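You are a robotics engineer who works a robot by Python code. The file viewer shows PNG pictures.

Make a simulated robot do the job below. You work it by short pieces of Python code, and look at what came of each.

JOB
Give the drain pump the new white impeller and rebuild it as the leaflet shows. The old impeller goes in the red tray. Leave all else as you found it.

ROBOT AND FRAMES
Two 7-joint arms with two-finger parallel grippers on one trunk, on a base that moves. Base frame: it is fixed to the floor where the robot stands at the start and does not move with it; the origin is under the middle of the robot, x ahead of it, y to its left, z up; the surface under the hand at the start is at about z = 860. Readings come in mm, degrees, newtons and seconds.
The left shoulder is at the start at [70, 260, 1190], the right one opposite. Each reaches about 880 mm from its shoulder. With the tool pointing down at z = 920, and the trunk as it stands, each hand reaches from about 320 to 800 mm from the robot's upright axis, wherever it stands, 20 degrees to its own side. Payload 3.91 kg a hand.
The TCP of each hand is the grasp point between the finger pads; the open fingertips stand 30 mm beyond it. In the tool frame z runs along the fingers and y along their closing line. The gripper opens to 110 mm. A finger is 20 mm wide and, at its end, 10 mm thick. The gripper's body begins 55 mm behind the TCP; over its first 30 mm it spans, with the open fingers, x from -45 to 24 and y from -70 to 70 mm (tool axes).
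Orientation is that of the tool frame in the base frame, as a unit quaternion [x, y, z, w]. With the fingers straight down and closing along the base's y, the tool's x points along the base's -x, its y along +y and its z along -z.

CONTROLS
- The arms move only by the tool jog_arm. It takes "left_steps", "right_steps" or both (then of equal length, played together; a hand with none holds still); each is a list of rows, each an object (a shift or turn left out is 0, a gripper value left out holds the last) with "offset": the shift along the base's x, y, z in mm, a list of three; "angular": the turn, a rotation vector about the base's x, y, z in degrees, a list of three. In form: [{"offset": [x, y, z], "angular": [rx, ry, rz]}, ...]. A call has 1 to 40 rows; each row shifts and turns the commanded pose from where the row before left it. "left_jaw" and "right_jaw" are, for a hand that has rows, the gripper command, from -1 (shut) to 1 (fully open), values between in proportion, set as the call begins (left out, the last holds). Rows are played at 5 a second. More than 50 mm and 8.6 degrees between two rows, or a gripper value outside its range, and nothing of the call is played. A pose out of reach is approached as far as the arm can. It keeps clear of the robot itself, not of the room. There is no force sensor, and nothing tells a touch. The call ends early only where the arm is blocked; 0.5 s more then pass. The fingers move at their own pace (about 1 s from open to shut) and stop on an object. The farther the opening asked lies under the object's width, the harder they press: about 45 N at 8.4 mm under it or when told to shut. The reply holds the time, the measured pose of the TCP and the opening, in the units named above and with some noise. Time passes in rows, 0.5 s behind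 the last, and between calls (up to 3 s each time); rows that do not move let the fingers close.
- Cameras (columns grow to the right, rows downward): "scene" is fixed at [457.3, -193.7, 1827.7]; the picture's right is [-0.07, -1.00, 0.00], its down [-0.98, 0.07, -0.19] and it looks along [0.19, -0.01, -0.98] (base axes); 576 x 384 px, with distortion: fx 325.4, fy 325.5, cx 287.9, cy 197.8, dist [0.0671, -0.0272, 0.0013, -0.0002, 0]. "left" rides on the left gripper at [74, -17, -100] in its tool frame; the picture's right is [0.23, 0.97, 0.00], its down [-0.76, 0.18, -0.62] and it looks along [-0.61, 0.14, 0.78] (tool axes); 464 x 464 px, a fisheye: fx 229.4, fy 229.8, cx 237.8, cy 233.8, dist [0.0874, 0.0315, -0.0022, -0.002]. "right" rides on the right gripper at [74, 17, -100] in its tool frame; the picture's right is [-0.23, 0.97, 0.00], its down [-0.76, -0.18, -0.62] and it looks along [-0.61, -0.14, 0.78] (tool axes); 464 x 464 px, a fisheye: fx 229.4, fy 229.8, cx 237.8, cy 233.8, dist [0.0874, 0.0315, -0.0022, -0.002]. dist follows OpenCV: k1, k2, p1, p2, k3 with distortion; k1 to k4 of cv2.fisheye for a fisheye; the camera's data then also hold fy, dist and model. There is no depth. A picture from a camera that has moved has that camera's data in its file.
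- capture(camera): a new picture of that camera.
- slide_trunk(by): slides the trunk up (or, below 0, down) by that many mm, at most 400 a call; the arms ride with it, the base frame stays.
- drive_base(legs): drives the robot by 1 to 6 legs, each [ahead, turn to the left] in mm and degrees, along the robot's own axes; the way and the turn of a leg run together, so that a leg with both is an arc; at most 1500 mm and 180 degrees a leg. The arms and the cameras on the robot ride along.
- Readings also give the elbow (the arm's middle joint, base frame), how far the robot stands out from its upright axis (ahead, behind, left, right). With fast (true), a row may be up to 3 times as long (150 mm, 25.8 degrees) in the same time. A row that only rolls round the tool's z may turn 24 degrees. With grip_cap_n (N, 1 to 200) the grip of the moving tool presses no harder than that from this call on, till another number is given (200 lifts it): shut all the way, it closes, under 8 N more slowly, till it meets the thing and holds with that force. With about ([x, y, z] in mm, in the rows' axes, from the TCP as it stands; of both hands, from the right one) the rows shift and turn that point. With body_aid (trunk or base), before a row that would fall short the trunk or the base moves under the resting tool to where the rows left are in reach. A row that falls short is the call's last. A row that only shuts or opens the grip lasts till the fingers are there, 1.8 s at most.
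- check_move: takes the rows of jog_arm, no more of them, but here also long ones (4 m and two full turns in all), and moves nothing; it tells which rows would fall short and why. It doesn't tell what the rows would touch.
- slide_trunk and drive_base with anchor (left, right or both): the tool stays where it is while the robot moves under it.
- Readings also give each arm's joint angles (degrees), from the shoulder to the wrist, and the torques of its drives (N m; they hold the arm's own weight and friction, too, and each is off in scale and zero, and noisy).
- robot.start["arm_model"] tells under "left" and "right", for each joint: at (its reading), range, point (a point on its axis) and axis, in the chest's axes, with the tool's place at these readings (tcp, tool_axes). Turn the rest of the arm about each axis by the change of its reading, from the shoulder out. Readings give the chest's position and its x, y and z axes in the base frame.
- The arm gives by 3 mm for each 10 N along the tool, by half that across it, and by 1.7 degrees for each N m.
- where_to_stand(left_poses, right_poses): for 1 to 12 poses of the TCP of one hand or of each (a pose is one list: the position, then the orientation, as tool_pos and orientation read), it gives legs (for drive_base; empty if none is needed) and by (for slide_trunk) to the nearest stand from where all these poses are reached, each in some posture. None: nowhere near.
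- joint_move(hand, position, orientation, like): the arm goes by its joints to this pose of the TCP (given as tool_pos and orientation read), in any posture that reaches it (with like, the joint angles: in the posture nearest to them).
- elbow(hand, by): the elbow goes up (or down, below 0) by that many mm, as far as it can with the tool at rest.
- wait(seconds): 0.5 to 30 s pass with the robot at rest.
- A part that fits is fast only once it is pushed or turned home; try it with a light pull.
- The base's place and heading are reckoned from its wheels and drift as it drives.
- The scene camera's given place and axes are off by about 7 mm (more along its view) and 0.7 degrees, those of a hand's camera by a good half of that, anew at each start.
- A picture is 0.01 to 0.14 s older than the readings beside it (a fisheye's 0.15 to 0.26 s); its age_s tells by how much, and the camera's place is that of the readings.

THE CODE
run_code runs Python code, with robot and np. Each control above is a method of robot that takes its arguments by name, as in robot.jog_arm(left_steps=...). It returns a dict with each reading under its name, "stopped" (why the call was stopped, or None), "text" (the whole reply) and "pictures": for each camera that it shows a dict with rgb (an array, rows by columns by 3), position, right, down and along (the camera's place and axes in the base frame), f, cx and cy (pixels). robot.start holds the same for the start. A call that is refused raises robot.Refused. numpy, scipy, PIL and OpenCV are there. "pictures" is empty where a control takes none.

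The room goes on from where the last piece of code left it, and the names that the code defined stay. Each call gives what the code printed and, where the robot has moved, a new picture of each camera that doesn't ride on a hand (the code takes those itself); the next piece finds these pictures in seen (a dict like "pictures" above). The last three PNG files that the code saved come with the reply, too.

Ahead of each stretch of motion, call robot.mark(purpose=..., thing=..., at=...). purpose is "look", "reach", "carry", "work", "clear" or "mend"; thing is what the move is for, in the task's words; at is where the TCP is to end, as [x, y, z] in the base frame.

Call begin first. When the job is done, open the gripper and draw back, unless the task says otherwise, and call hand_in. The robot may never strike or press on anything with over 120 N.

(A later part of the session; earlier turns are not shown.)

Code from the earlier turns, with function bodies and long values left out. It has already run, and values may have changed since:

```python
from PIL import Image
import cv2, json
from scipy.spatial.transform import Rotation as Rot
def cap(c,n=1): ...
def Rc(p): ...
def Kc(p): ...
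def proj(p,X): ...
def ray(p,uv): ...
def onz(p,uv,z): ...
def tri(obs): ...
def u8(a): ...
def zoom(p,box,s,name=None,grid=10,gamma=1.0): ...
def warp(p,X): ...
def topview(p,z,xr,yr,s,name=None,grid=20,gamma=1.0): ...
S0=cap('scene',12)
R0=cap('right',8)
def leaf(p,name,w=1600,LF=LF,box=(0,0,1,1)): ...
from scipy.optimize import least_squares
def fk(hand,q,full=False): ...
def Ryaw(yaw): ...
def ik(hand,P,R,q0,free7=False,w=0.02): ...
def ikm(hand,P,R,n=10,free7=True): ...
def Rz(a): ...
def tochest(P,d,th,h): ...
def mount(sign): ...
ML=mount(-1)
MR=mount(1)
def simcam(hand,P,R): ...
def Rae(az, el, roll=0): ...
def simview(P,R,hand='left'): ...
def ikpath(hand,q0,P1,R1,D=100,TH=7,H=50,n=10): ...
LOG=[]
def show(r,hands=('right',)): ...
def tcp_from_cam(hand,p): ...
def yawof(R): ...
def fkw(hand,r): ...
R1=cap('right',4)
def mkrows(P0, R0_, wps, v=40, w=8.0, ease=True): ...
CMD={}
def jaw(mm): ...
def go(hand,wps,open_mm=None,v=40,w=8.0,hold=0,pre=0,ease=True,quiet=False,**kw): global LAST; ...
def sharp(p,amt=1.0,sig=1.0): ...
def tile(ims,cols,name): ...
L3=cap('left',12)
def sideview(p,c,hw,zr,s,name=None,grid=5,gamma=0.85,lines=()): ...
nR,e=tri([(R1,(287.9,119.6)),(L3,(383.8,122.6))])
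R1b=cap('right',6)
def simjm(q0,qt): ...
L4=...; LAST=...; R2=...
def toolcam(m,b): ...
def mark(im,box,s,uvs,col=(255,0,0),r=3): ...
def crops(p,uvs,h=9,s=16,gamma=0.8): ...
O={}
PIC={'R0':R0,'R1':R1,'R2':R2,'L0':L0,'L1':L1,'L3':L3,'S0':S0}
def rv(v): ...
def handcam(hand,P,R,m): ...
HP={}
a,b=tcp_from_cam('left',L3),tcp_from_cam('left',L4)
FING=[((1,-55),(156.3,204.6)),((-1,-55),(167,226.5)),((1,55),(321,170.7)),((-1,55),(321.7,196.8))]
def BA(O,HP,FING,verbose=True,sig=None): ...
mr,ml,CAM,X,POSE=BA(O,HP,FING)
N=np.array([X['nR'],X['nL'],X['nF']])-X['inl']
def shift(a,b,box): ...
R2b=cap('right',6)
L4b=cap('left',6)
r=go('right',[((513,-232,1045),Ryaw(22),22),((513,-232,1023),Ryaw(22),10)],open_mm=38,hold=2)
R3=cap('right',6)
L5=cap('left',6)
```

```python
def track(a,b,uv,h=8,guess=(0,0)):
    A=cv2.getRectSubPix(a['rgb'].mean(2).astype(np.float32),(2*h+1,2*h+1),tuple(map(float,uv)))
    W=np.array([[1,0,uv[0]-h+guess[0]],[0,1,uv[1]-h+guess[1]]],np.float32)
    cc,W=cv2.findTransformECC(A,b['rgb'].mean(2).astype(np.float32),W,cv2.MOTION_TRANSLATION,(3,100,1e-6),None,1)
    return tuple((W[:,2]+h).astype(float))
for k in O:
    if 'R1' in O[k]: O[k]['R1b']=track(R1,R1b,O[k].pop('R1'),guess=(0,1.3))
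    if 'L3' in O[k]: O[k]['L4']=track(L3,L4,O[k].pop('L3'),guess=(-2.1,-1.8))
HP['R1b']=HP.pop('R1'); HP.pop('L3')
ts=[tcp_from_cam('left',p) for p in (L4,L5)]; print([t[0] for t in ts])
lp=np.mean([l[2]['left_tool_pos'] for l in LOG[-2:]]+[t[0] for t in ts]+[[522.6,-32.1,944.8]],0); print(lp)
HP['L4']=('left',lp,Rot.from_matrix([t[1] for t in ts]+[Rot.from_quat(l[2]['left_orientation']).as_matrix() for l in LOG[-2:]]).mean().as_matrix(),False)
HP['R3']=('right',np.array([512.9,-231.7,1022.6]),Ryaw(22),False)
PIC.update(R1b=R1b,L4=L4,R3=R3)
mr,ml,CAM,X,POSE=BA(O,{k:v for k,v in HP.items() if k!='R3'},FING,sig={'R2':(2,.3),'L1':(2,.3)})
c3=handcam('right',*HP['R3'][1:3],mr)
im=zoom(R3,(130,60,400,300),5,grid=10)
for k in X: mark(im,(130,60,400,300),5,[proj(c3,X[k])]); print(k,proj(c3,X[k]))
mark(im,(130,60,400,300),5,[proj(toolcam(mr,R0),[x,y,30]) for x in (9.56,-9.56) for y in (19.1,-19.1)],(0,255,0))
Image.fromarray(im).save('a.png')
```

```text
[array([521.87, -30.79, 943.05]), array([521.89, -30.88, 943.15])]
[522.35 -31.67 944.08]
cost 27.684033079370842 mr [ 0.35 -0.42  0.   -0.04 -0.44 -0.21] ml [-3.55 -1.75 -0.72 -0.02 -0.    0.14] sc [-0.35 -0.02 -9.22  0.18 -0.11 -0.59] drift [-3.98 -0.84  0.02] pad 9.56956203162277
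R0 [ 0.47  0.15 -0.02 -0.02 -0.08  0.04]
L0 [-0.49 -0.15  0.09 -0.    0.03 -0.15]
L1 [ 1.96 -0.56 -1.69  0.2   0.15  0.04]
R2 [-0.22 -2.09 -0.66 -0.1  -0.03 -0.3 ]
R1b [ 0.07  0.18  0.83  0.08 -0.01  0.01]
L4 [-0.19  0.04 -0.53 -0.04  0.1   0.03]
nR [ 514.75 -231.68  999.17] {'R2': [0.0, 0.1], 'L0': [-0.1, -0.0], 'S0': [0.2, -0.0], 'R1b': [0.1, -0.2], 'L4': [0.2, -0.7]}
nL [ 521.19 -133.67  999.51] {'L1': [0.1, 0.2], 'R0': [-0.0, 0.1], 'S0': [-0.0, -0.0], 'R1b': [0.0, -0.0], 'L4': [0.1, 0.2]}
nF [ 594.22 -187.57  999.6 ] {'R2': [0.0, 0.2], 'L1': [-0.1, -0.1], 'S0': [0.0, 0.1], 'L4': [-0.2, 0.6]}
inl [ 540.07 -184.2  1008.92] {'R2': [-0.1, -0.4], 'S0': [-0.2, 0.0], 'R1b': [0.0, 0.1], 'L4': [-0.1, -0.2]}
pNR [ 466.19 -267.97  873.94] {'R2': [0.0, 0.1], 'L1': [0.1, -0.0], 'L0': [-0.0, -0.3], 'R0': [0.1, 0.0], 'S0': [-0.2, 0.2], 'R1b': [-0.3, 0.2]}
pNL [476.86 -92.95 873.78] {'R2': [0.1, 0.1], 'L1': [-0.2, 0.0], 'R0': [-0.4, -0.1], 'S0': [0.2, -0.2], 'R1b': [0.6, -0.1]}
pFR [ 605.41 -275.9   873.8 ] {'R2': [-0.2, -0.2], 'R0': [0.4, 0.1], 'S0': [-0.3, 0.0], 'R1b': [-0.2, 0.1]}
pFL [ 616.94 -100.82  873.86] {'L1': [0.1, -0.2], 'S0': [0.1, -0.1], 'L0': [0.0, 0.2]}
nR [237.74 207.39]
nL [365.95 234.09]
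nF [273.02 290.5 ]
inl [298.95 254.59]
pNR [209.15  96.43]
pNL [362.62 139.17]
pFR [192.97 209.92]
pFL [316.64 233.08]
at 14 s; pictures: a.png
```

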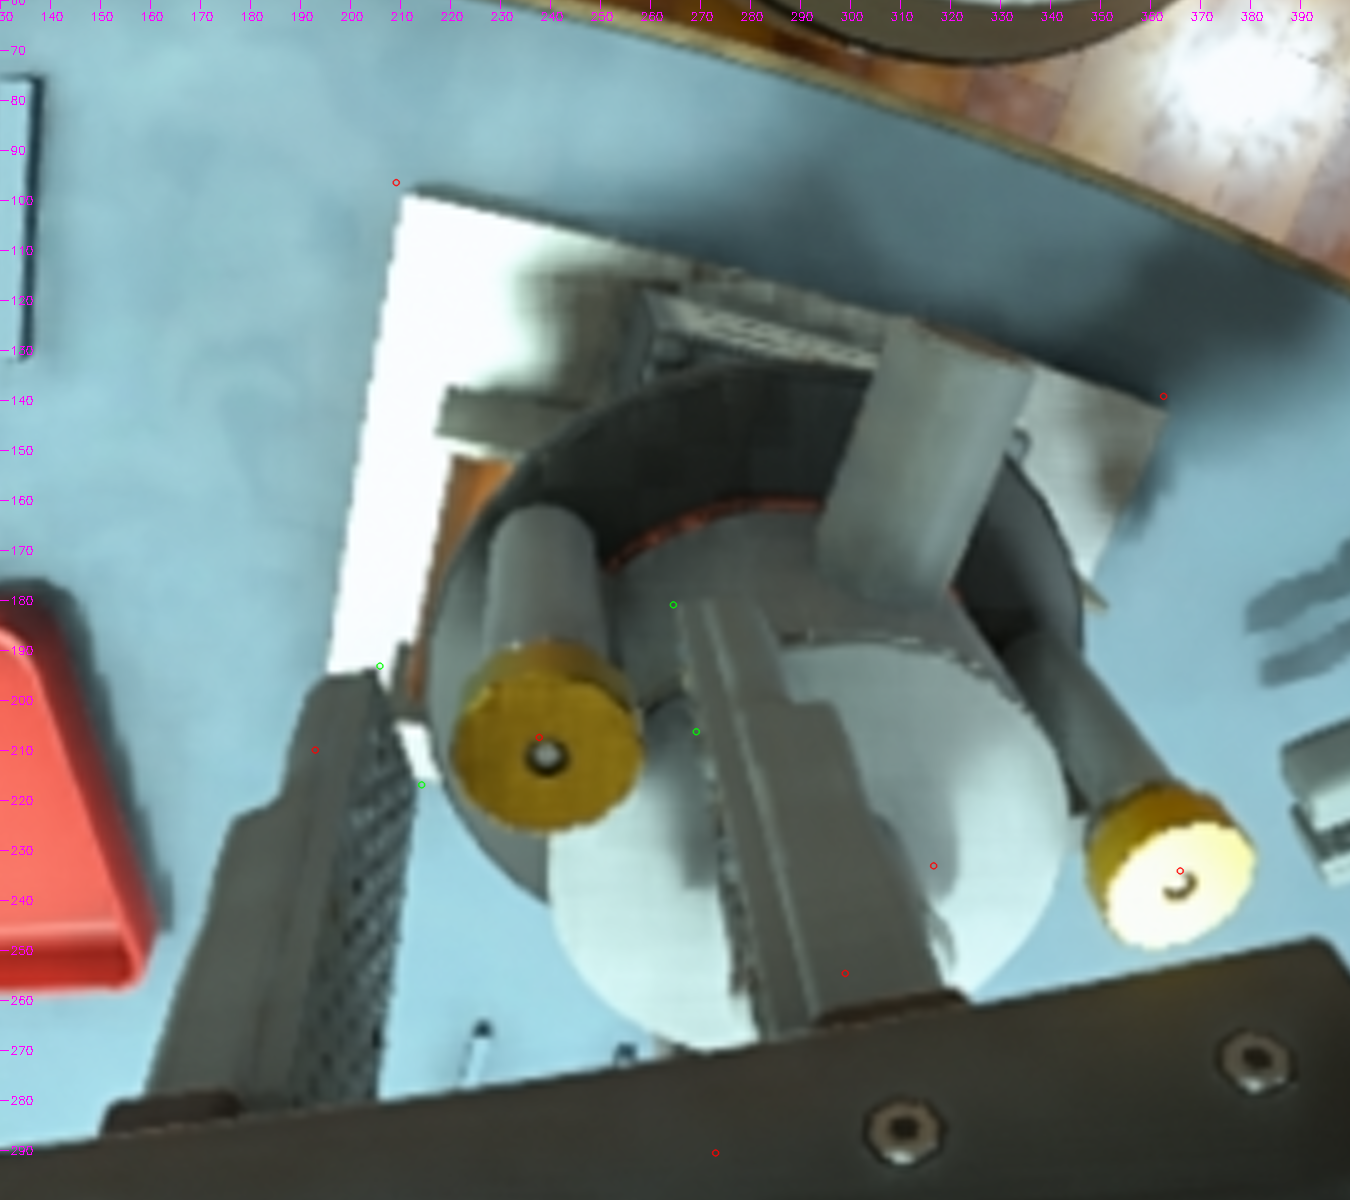

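```python
O['nR']['R3']=(239.2,210.9); O['nL']['R3']=(365.8,236.6); O['pNR']['R3']=(210.4,98.4); O['pNL']['R3']=(363.6,141.2)
SIG={k:(1.0,.3) for k in HP}; SIG.update({'R2':(2,.4),'L1':(2,.4)})
mr,ml,CAM,X,POSE=BA(O,HP,FING,sig=SIG)
P,R=POSE['R3']; print('nut in tool',R.T@(X['nR']-P),'world',X['nR']-P)
TC=toolcam(mr,R0)
def intool(uv,zt): return onz(TC,uv,zt)
for zt in (19,20,21,22,23,24): print(zt,intool((239.2,210.9),zt))
def cam4(p):
    q=dict(CAM['L4']); q['rgb']=p['rgb']; return q
im=zoom(sharp(L5,.8),(350,90,410,150),14,grid=5)
c=CAM['L4']
for y in (19.1,-19.1,29.1):
    for x in (9.6,-9.6): mark(im,(350,90,410,150),14,[proj(c,P+R@np.array([x,y,30]))])
mark(im,(350,90,410,150),14,[proj(c,X['nR'])],(0,255,0))
Image.fromarray(im).save('a.png')
```

```text
cost 23.647267537346643 mr [ 0.21 -0.32 -0.03  0.   -0.38 -0.22] ml [-3.76 -1.56 -0.56  0.04 -0.02 -0.02] sc [-0.23 -0.58 -9.49  0.19 -0.07 -0.52] drift [-2.71  0.33  0.01] pad 9.565102231412807
R0 [ 0.65  0.14 -0.13 -0.01 -0.16  0.14]
L0 [-0.69 -0.12  0.32 -0.04  0.05 -0.42]
L1 [ 2.3  -0.31 -1.56  0.24  0.19 -0.03]
R2 [ 0.66 -1.27 -0.4  -0.   -0.05 -0.28]
R1b [ 0.7   0.53  1.35  0.27 -0.1   0.05]
L4 [-0.14  0.17 -0.74 -0.24  0.45  0.17]
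R3 [-1.38 -0.32  0.06 -0.03 -0.19  0.07]
nR [ 515.61 -230.76  999.55] {'R2': [0.0, 0.2], 'L0': [-0.1, -0.0], 'S0': [0.2, -0.0], 'R1b': [0.2, -0.0], 'L4': [0.1, -0.3], 'R3': [-0.1, -0.1]}
nL [ 521.84 -132.9   999.73] {'L1': [0.1, 0.2], 'R0': [-0.1, 0.1], 'S0': [0.0, -0.0], 'R1b': [-0.2, -0.1], 'L4': [0.1, 0.2], 'R3': [0.2, 0.1]}
nF [ 594.99 -186.64  999.78] {'R2': [0.0, 0.1], 'L1': [-0.1, -0.1], 'S0': [0.0, 0.1], 'L4': [-0.1, 0.3]}
inl [ 540.88 -183.3  1009.16] {'R2': [-0.1, -0.4], 'S0': [-0.2, -0.0], 'R1b': [0.1, 0.1], 'L4': [-0.1, -0.2]}
pNR [ 466.99 -267.    874.64] {'R2': [0.0, 0.1], 'L1': [0.1, -0.1], 'L0': [-0.0, -0.1], 'R0': [0.1, -0.1], 'S0': [-0.2, 0.2], 'R1b': [-0.3, 0.2], 'R3': [0.0, 0.0]}
pNL [477.48 -92.12 874.51] {'R2': [0.1, 0.0], 'L1': [-0.2, 0.1], 'R0': [-0.2, -0.1], 'S0': [0.2, -0.2], 'R1b': [0.5, -0.1], 'R3': [-0.1, -0.0]}
pFR [ 606.05 -274.79  874.52] {'R2': [-0.2, -0.2], 'R0': [0.3, 0.1], 'S0': [-0.3, 0.0], 'R1b': [-0.2, 0.0]}
pFL [617.36 -99.91 874.59] {'L1': [0.0, -0.2], 'S0': [0.1, -0.1], 'L0': [0.1, 0.1]}
nut in tool [-4.19 -0.34 23.12] world [  4.09   1.25 -23.11]
19 [-1.67  0.27 19.  ]
20 [-2.31  0.13 20.  ]
21 [-2.95 -0.01 21.  ]
22 [-3.59 -0.15 22.  ]
23 [-4.22 -0.28 23.  ]
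24 [-4.86 -0.42 24.  ]
at 14 s; pictures: a.png
```

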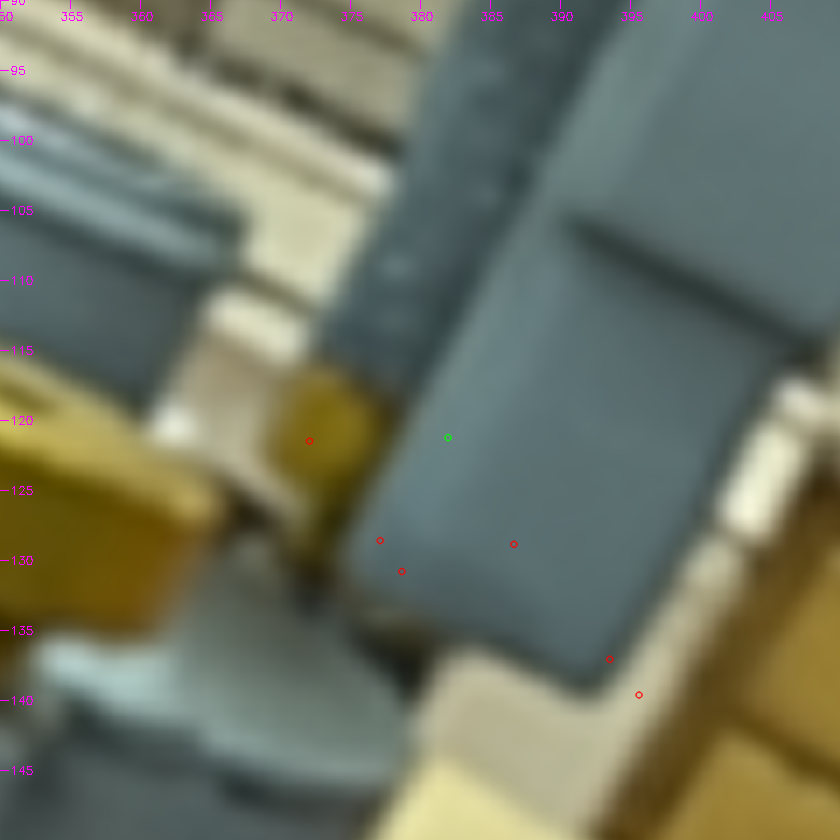

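```python
def P_(h='right'): return CMD[h][0].copy()
def R_(h='right'): return CMD[h][1].copy()
r=go('right',[(P_()+[1.8,0.7,1.3],R_())],hold=2)
R4=cap('right',6); L6=cap('left',6)
uv=track(R3,R4,(239.2,210.9)); print(uv,[intool(uv,z) for z in (20,21,22)])
print('finger in side cam',track(L5,L6,(392,138),5),track(L5,L6,(391,101),5),'left drift',shift(L4,L6,(60,20,230,130)))
a=sideview(sharp(cam4(L4),.8),X['nR'],25,(975,1015),20,grid=5)
b=sideview(sharp(cam4(L6),.8),X['nR'],25,(975,1015),20,grid=5)
tile([a,b],2,'b.png')
_=zoom(R4,(180,165,300,245),12,'a.png',grid=5,gamma=.75)
```

```text
right t 14.6 [514.9, -231.1, 1023.1] yaw 22.0 z [-0.002, -0.0, -1.0] open 38.2 q [-51.4, 141.7, 44.6, 137.8, -56.1, 6.8, 164.4] tq [15.23, 4.82, 3.52, -1.76, 0.23, -0.1, 0.07]
Traceback (most recent call last):
  File "code36", line 6, in <module>
    uv=track(R3,R4,(239.2,210.9)); print(uv,[intool(uv,z) for z in (20,21,22)])
  File "code34", line 5, in track
    cc,W=cv2.findTransformECC(A,b['rgb'].mean(2).astype(np.float32),W,cv2.MOTION_TRANSLATION,(3,100,1e-6),None,1)
         ~~~~~~~~~~~~~~~~~~~~^^^^^^^^^^^^^^^^^^^^^^^^^^^^^^^^^^^^^^^^^^^^^^^^^^^^^^^^^^^^^^^^^^^^^^^^^^^^^^^^^^^^
cv2.error: OpenCV(4.12.0) /io/opencv/modules/video/src/ecc.cpp:589: error: (-7:Iterations do not converge) The algorithm stopped before its convergence. The correlation is going to be minimized. Images may be uncorrelated or non-overlapped in function 'findTransformECC'
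at 15 s; pictures: scene
```

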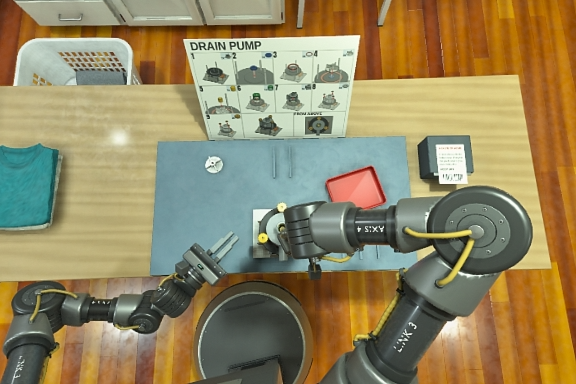

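```python
def track(a,b,uv,h=8,guess=(0,0),sr=8):
    ga=a['rgb'].astype(np.float32); gb=b['rgb'].astype(np.float32)
    A=cv2.getRectSubPix(ga,(2*h+1,2*h+1),tuple(map(float,uv)))
    c=(float(uv[0]+guess[0]),float(uv[1]+guess[1]))
    Bm=cv2.getRectSubPix(gb,(2*(h+sr)+1,2*(h+sr)+1),c)
    m=cv2.matchTemplate(Bm,A,cv2.TM_CCOEFF_NORMED); j,i=np.unravel_index(m.argmax(),m.shape)
    x=np.array([c[0]+i-sr,c[1]+j-sr])
    yy,xx=np.mgrid[-h:h+1,-h:h+1]
    from scipy.ndimage import map_coordinates
    def smp(g,q): 
        v=np.stack([map_coordinates(g[...,k],[yy+q[1],xx+q[0]],order=3,mode='nearest') for k in range(3)],-1); v=v-v.mean((0,1)); return (v/np.linalg.norm(v)).ravel()
    x0,y0=int(uv[0])-h-4,int(uv[1])-h-4; A=smp(ga[max(y0,0):y0+2*h+10,max(x0,0):x0+2*h+10],(uv[0]-max(x0,0),uv[1]-max(y0,0)))
    x0,y0=max(int(x[0])-h-5,0),max(int(x[1])-h-5,0); g=gb[y0:y0+2*h+12,x0:x0+2*h+12].astype(float)
    s=least_squares(lambda q:smp(g,q)-A,x-[x0,y0],diff_step=1e-3)
    return tuple(np.round(s.x+[x0,y0],2).tolist())
uv=track(R3,R4,(239.2,210.9)); print(uv,[intool(uv,z) for z in (20,21,22)])
print('finger in side cam',track(L5,L6,(392,138),5,sr=3),track(L5,L6,(393,102),5,sr=3),'left drift',shift(L4,L6,(60,20,230,130)))
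a=sideview(sharp(cam4(L4),.8),X['nR'],25,(975,1015),18,grid=5)
b=sideview(sharp(cam4(L6),.8),X['nR'],25,(975,1015),18,grid=5)
tile([a,b],2,'b.png')
_=zoom(R4,(180,165,300,245),12,'a.png',grid=5,gamma=.75)
```

```text
(237.96, 206.8) [array([ 0.8 ,  0.05, 20.  ]), array([ 0.18, -0.09, 21.  ]), array([-0.43, -0.22, 22.  ])]
finger in side cam (391.62, 135.79) (392.0, 99.57) left drift (array([-0.1 ,  0.17], dtype=float32), 0.996)
at 15 s; pictures: b.png, a.png
```

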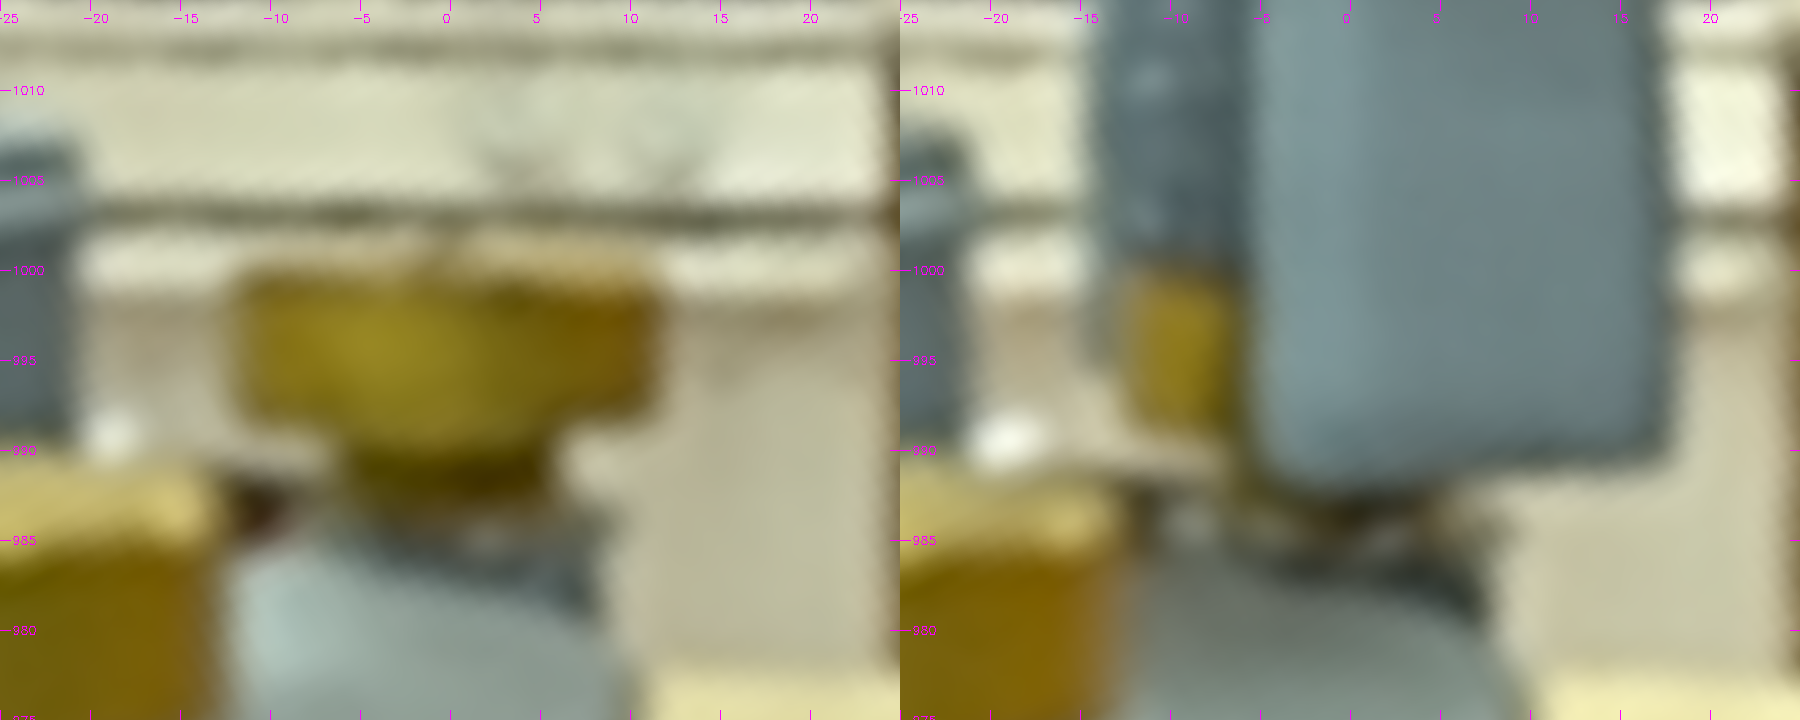

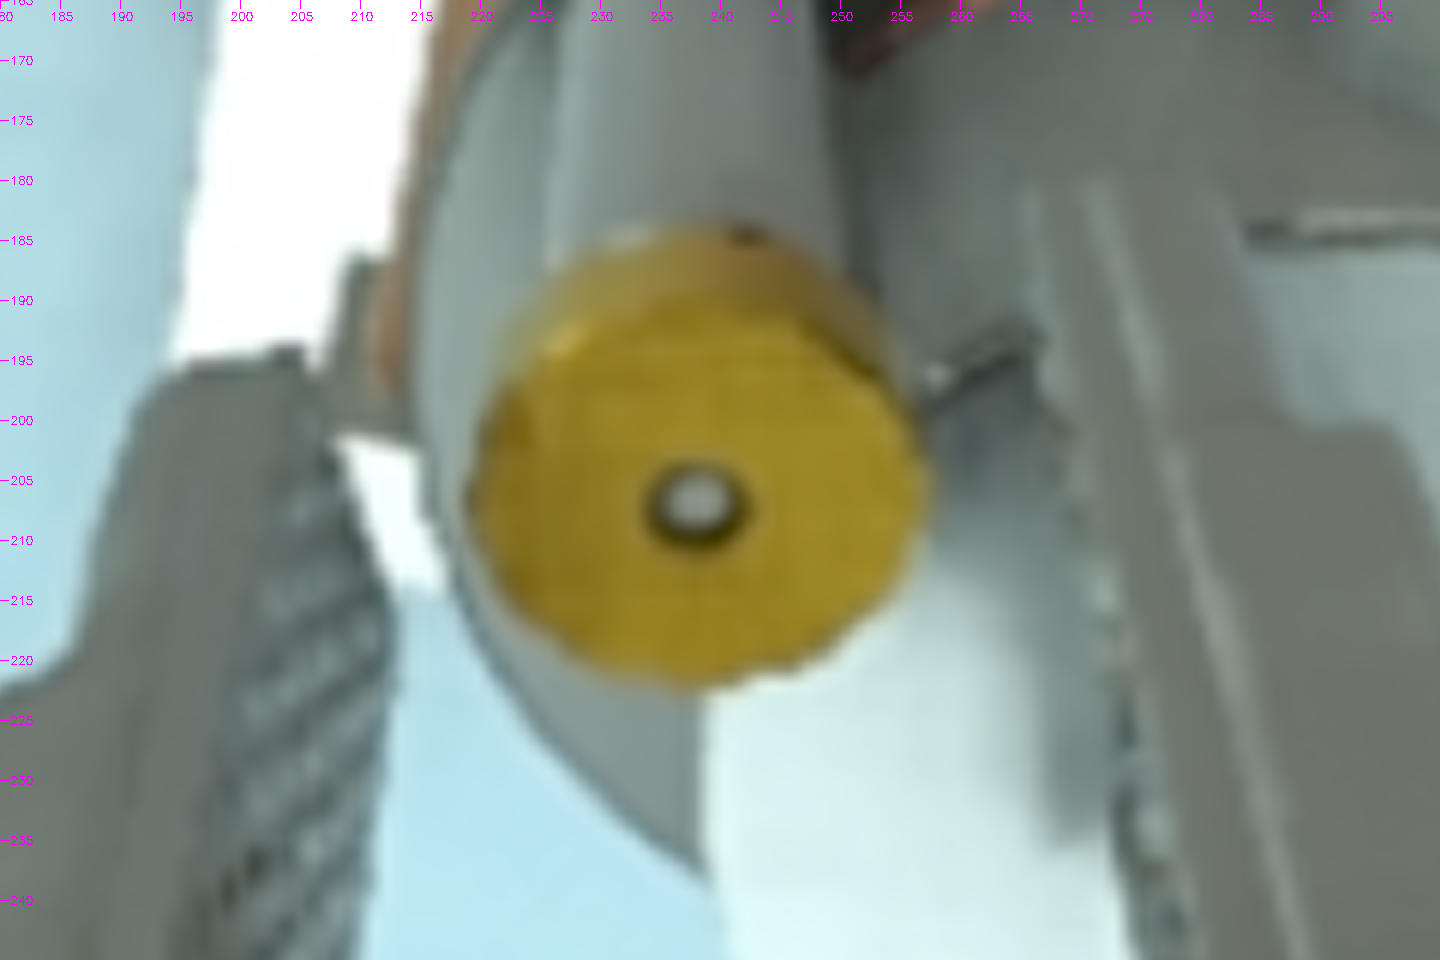

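```python
def roll(deg,open_mm=None,pre=0,hold=0,dz=0,step=23.5,hand='right',quiet=False,**kw):
    global LAST
    n=int(np.ceil(abs(deg)/step+0.5)) if abs(deg)>step else 1
    wt=np.ones(n)
    if n>2: wt[0]=wt[-1]=0.75
    wt=wt/wt.sum()
    z={'offset':[0,0,0],'angular':[0,0,0]}
    rows=[z]*pre+[{'offset':[0,0,float(dz*w)],'angular':[0,0,float(deg*w)]} for w in wt]+[z]*hold
    a={hand+'_steps':rows}; a.update(kw)
    if open_mm is not None: a[hand+'_jaw']=jaw(open_mm)
    r=robot.jog_arm(**a); LAST=r
    CMD[hand]=(CMD[hand][0]+[0,0,dz],Rz(deg)@CMD[hand][1])
    LOG.append((hand,CMD[hand],{k:v for k,v in r.items() if k not in('pictures','text')}))
    if not quiet or r['stopped']: show(r,(hand,))
    if r['stopped']: print(r['text']); raise RuntimeError('stopped')
    return r
def grip(mm,hold=0,**kw): return go('right',[],open_mm=mm,pre=1,hold=hold,**kw)
robot.mark(purpose='work',thing='right thumb nut',at=P_().round().tolist())
r=grip(0,hold=1)
R5=cap('right',4); L7=cap('left',4)
r=roll(170,hold=1)
R6=cap('right',4); L8=cap('left',4)
for p in (R5,R6): uv=track(R4,p,(237.96,206.8),h=6); print(uv,intool(uv,22.5))
for p in (L7,L8): print('pump shift',shift(L6,p,(275,105,335,190)),'left drift',shift(L6,p,(60,20,230,130)))
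tile([sideview(sharp(cam4(p),.8),X['nR'],30,(975,1025),14,grid=5) for p in (L7,L8)],2,'b.png')
tile([zoom(p,(180,155,300,255),7,grid=10,gamma=.75) for p in (R5,R6)],2,'a.png')
```

```text
right t 15.5 [514.9, -230.9, 1023.0] yaw 22.0 z [-0.002, 0.002, -1.0] open 22.5 q [-51.4, 141.7, 44.6, 137.8, -56.1, 6.8, 164.4] tq [15.49, 4.86, 3.66, -2.0, 0.12, 0.09, -0.04]
right t 17.6 [515.8, -231.6, 1023.7] yaw 192.2 z [0.004, 0.0, -1.0] open 22.5 q [-53.1, 140.4, 47.8, 138.0, -58.9, 6.7, -5.3] tq [15.13, 5.07, 3.24, -0.36, 0.27, 0.37, 0.0]
(238.19, 206.73) [-0.72 -0.14 22.5 ]
(238.12, 206.56) [-0.58 -0.16 22.5 ]
pump shift (array([0.02, 0.09], dtype=float32), 0.998) left drift (array([-0.02,  0.05], dtype=float32), 1.0)
pump shift (array([0.07, 0.4 ], dtype=float32), 0.984) left drift (array([-0.01, -0.03], dtype=float32), 1.0)
at 18 s; pictures: scene, b.png, a.png
```

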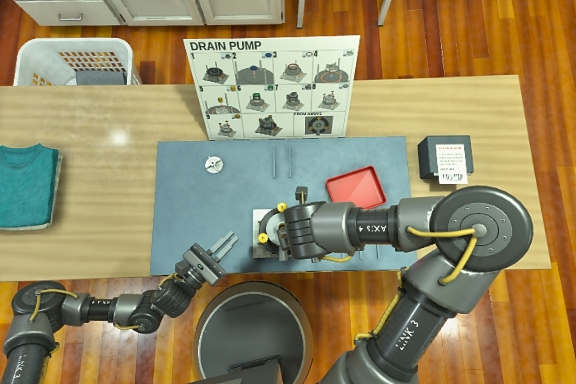

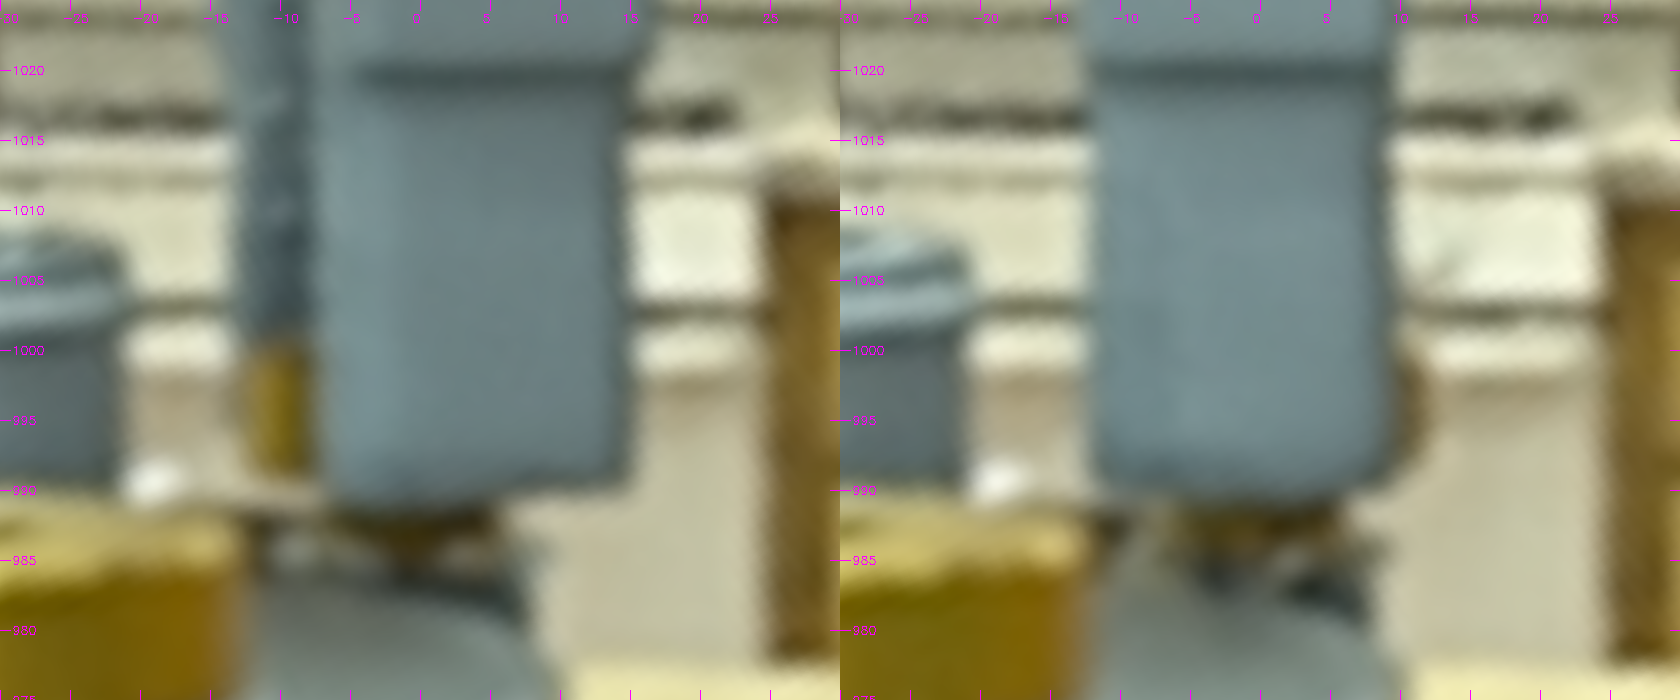

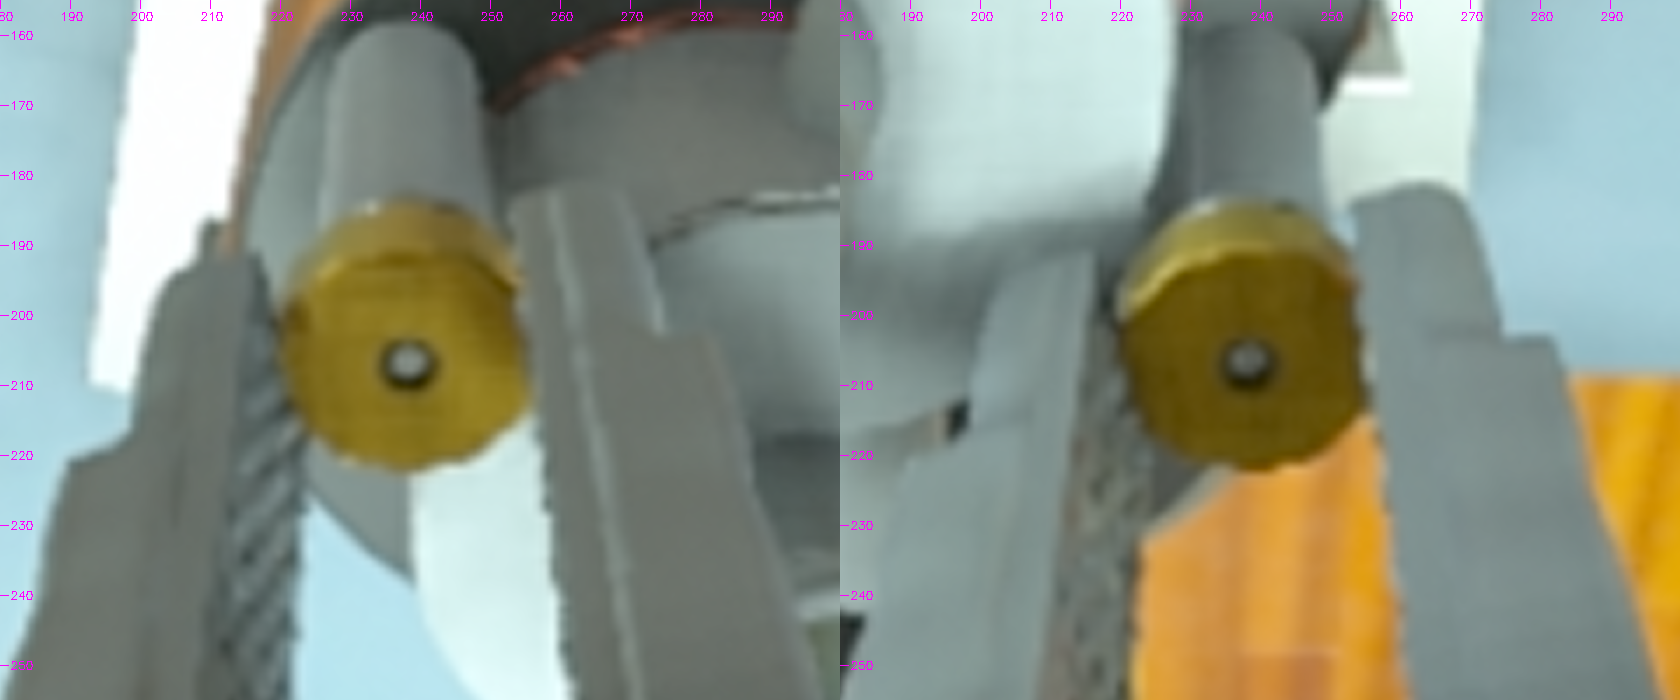

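```python
r=roll(160,hold=3,dz=0)
R7=cap('right',4); L9=cap('left',4)
print('pump shift',shift(L6,L9,(275,105,335,190)),'left drift',shift(L6,L9,(60,20,230,130)))
tile([sideview(sharp(cam4(p),.8),X['nR'],30,(975,1025),14,grid=5) for p in (L7,L9)],2,'b.png')
tile([zoom(p,(218,182,258,226),14,grid=5,gamma=.75) for p in (R5,R6,R7)],3,'a.png')
```

```text
right t 19.8 [514.8, -230.5, 1025.1] yaw 352.4 z [0.0, 0.002, -1.0] open 22.1 q [-55.9, 138.7, 51.7, 137.9, -62.0, 6.7, -165.7] tq [14.59, 4.23, 3.4, -1.57, 0.46, 0.03, 0.0]
pump shift (array([-0.23, -0.1 ], dtype=float32), 0.993) left drift (array([-0.12,  0.  ], dtype=float32), 0.999)
at 20 s; pictures: scene, b.png, a.png
```

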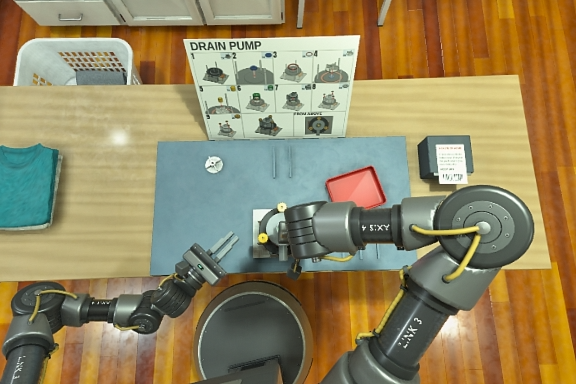

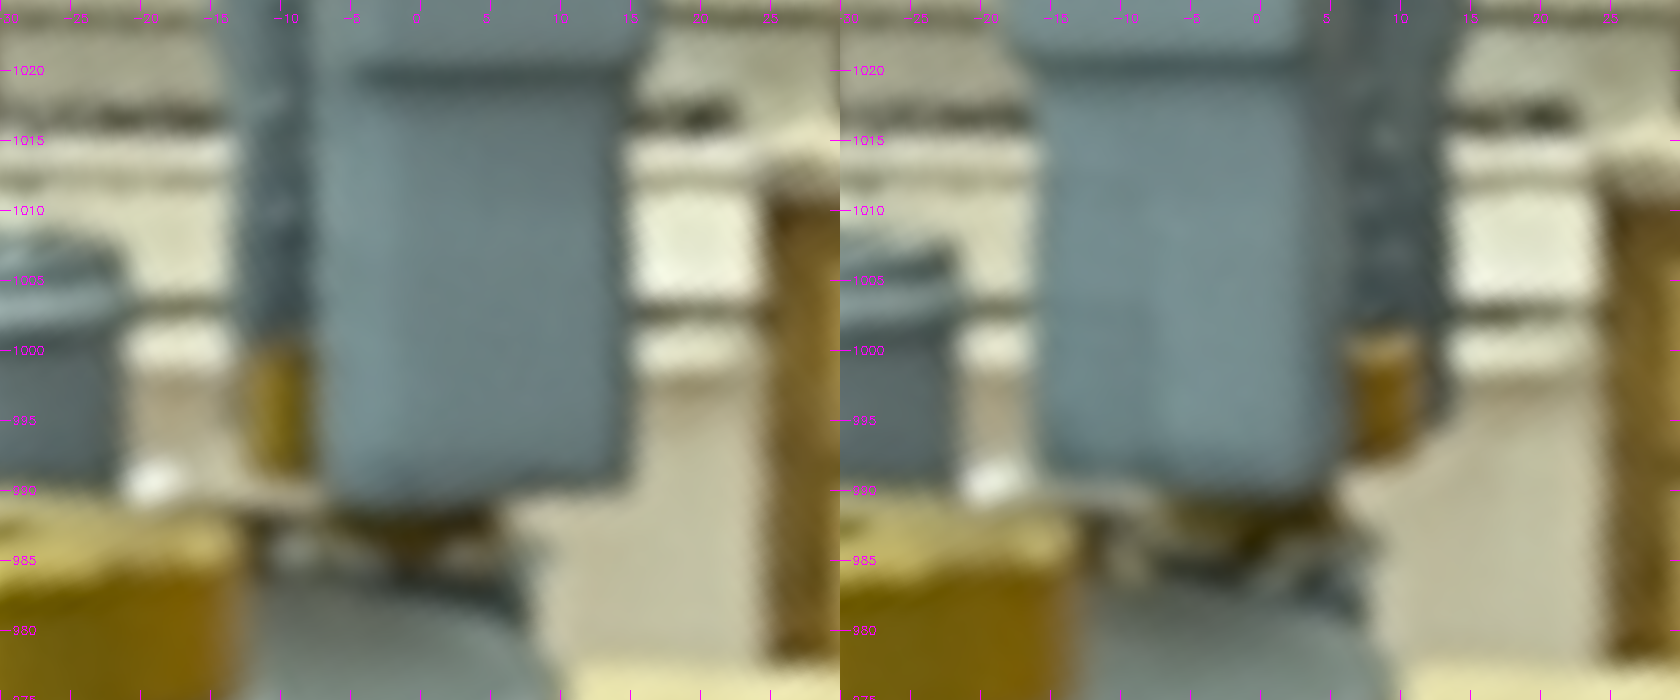

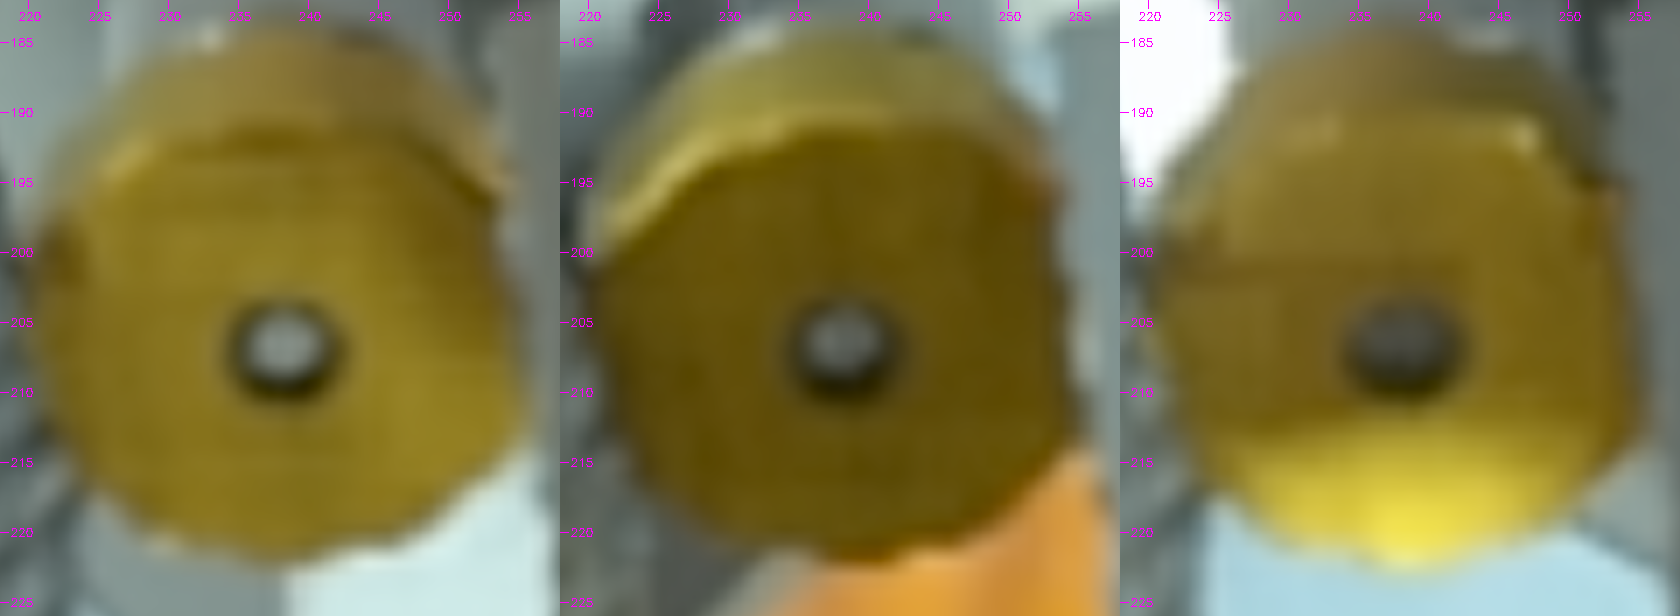

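```python
r=roll(-252,open_mm=33,pre=1,hold=3,dz=0)
R8=cap('right',4); L10=cap('left',6)
r=roll(-78,hold=3)
R9=cap('right',4); L11=cap('left',6)
for p in (R4,R8,R9):
    uv=track(R4,p,(237.96,206.8),h=6); print(uv,intool(uv,22))
print('pump shift',shift(L6,L11,(275,105,335,190)),'left drift',shift(L6,L11,(60,20,230,130)))
tile([sideview(sharp(cam4(p),.8),X['nR'],30,(975,1025),10,grid=5) for p in (L4,L10,L11)],3,'b.png')
tile([zoom(p,(198,172,278,242),7.5,grid=5,gamma=.75) for p in (R4,R8,R9)],3,'a.png')
```

```text
right t 23.8 [515.5, -231.3, 1022.6] yaw 100.0 z [0.0, -0.0, -1.0] open 33.3 q [-52.6, 141.1, 45.9, 138.0, -57.3, 6.2, 86.5] tq [15.13, 4.36, 3.74, -1.83, 0.14, -0.07, 0.02]
right t 25.3 [515.6, -230.3, 1023.0] yaw 22.3 z [0.003, -0.004, -1.0] open 33.3 q [-51.1, 142.4, 43.7, 137.8, -55.3, 6.4, 164.4] tq [15.98, 4.22, 3.64, -2.06, 0.15, -0.01, 0.04]
(237.96, 206.8) [-0.43 -0.22 22.  ]
(237.33, 206.77) [-0.32 -0.6  22.  ]
(236.99, 206.44) [-0.03 -0.76 22.  ]
pump shift (array([0.05, 0.01], dtype=float32), 0.998) left drift (array([0.06, 0.  ], dtype=float32), 1.0)
at 25 s; pictures: scene, b.png, a.png
```

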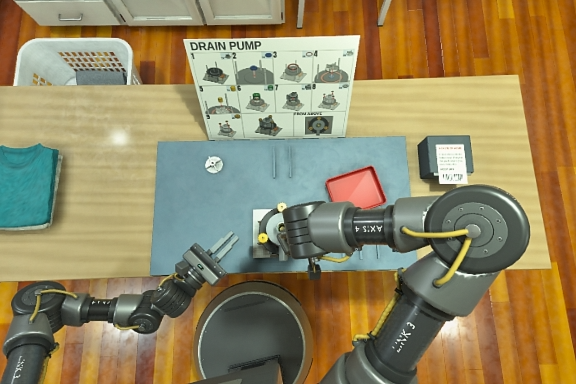

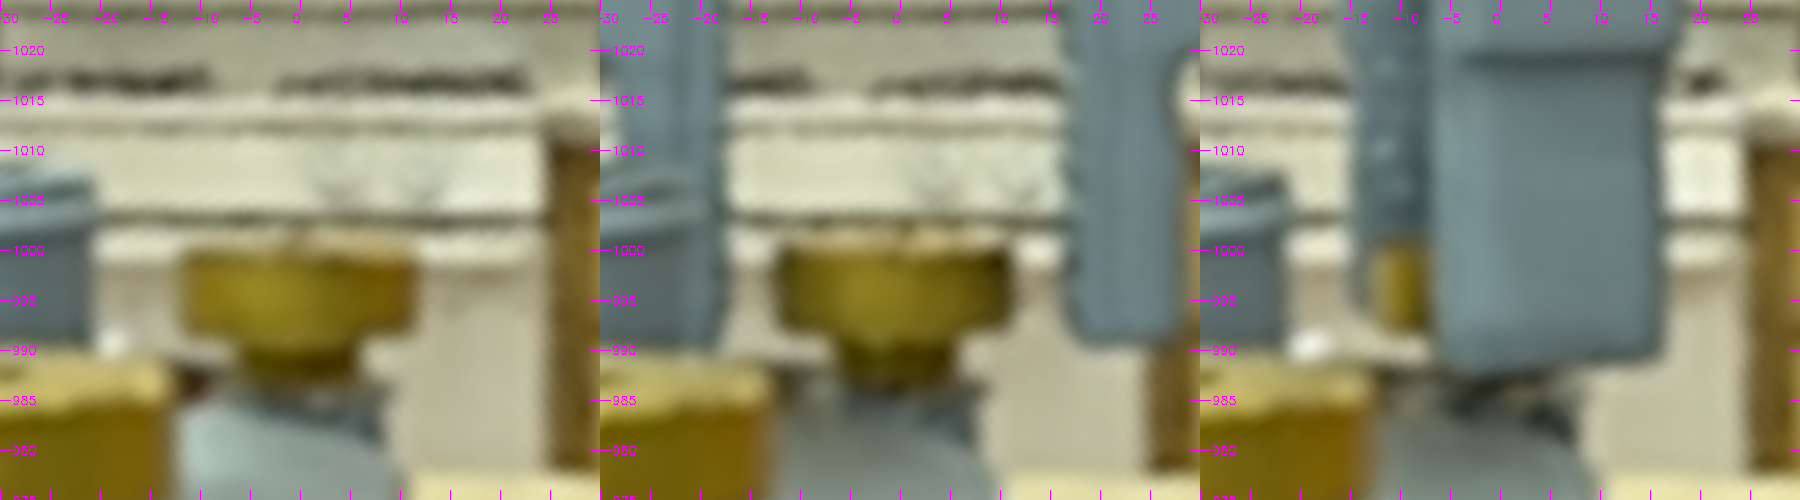

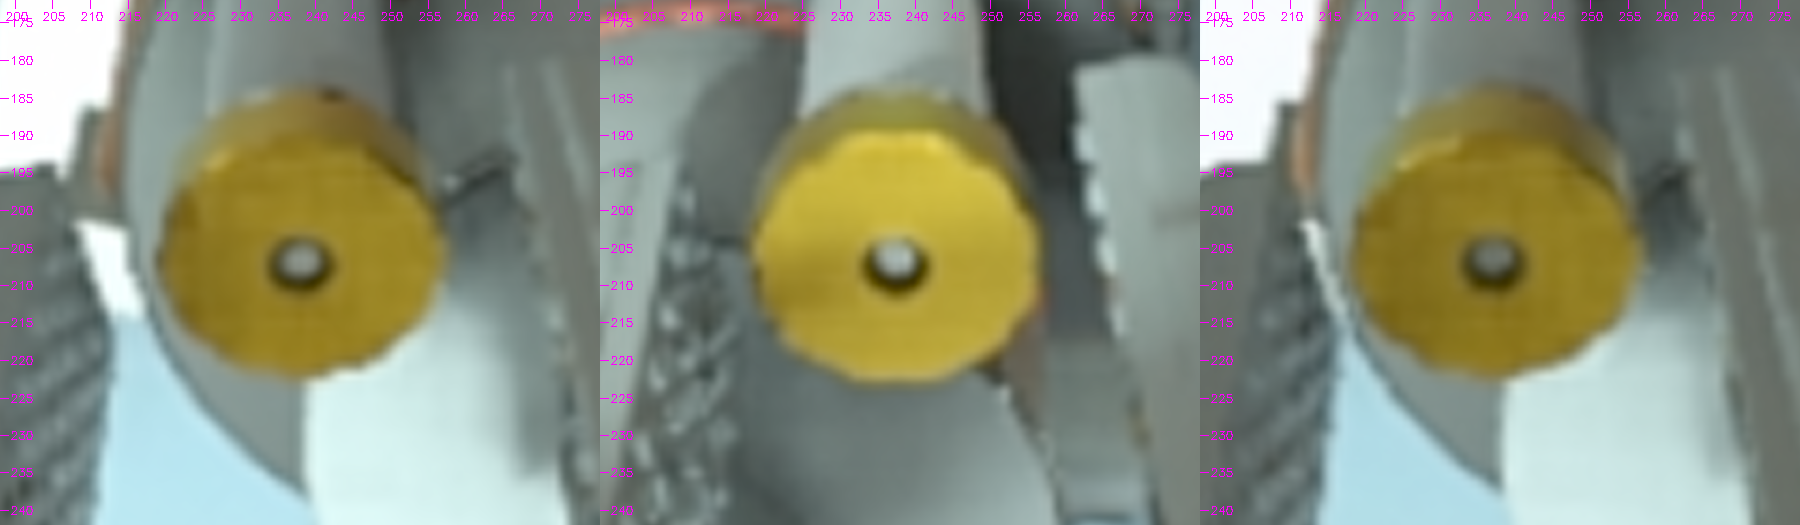

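```python
r=go('right',[(P_()+[0.1,-0.3,0],R_())],open_mm=33,quiet=True) if False else None
r=grip(0)
r=go('right',[(P_()+[0,0,2.2],R_())],hold=3)
R10=cap('right',4); L12=cap('left',6)
print('pump shift',shift(L11,L12,(275,105,335,190)),'left drift',shift(L11,L12,(60,20,230,130)))
tile([sideview(sharp(cam4(p),.8),X['nR'],30,(975,1025),14,grid=5) for p in (L7,L12)],2,'b.png')
tile([zoom(p,(198,172,278,242),10,grid=5,gamma=.75) for p in (R5,R10)],2,'a.png')
```

```text
right t 26.1 [515.9, -230.6, 1022.9] yaw 22.3 z [0.003, -0.004, -1.0] open 23.3 q [-51.1, 142.4, 43.7, 137.8, -55.3, 6.4, 164.4] tq [15.37, 5.25, 3.75, -1.65, 0.46, 0.03, 0.05]
right t 27.0 [515.9, -230.6, 1023.0] yaw 22.4 z [0.003, -0.005, -1.0] open 23.3 q [-51.0, 142.4, 43.7, 138.0, -55.3, 6.3, 164.5] tq [17.26, 4.19, 4.6, -1.98, -0.01, 0.25, 0.02]
pump shift (array([0.56, 0.02], dtype=float32), 0.998) left drift (array([ 0.04, -0.3 ], dtype=float32), 0.993)
at 27 s; pictures: scene, b.png, a.png
```

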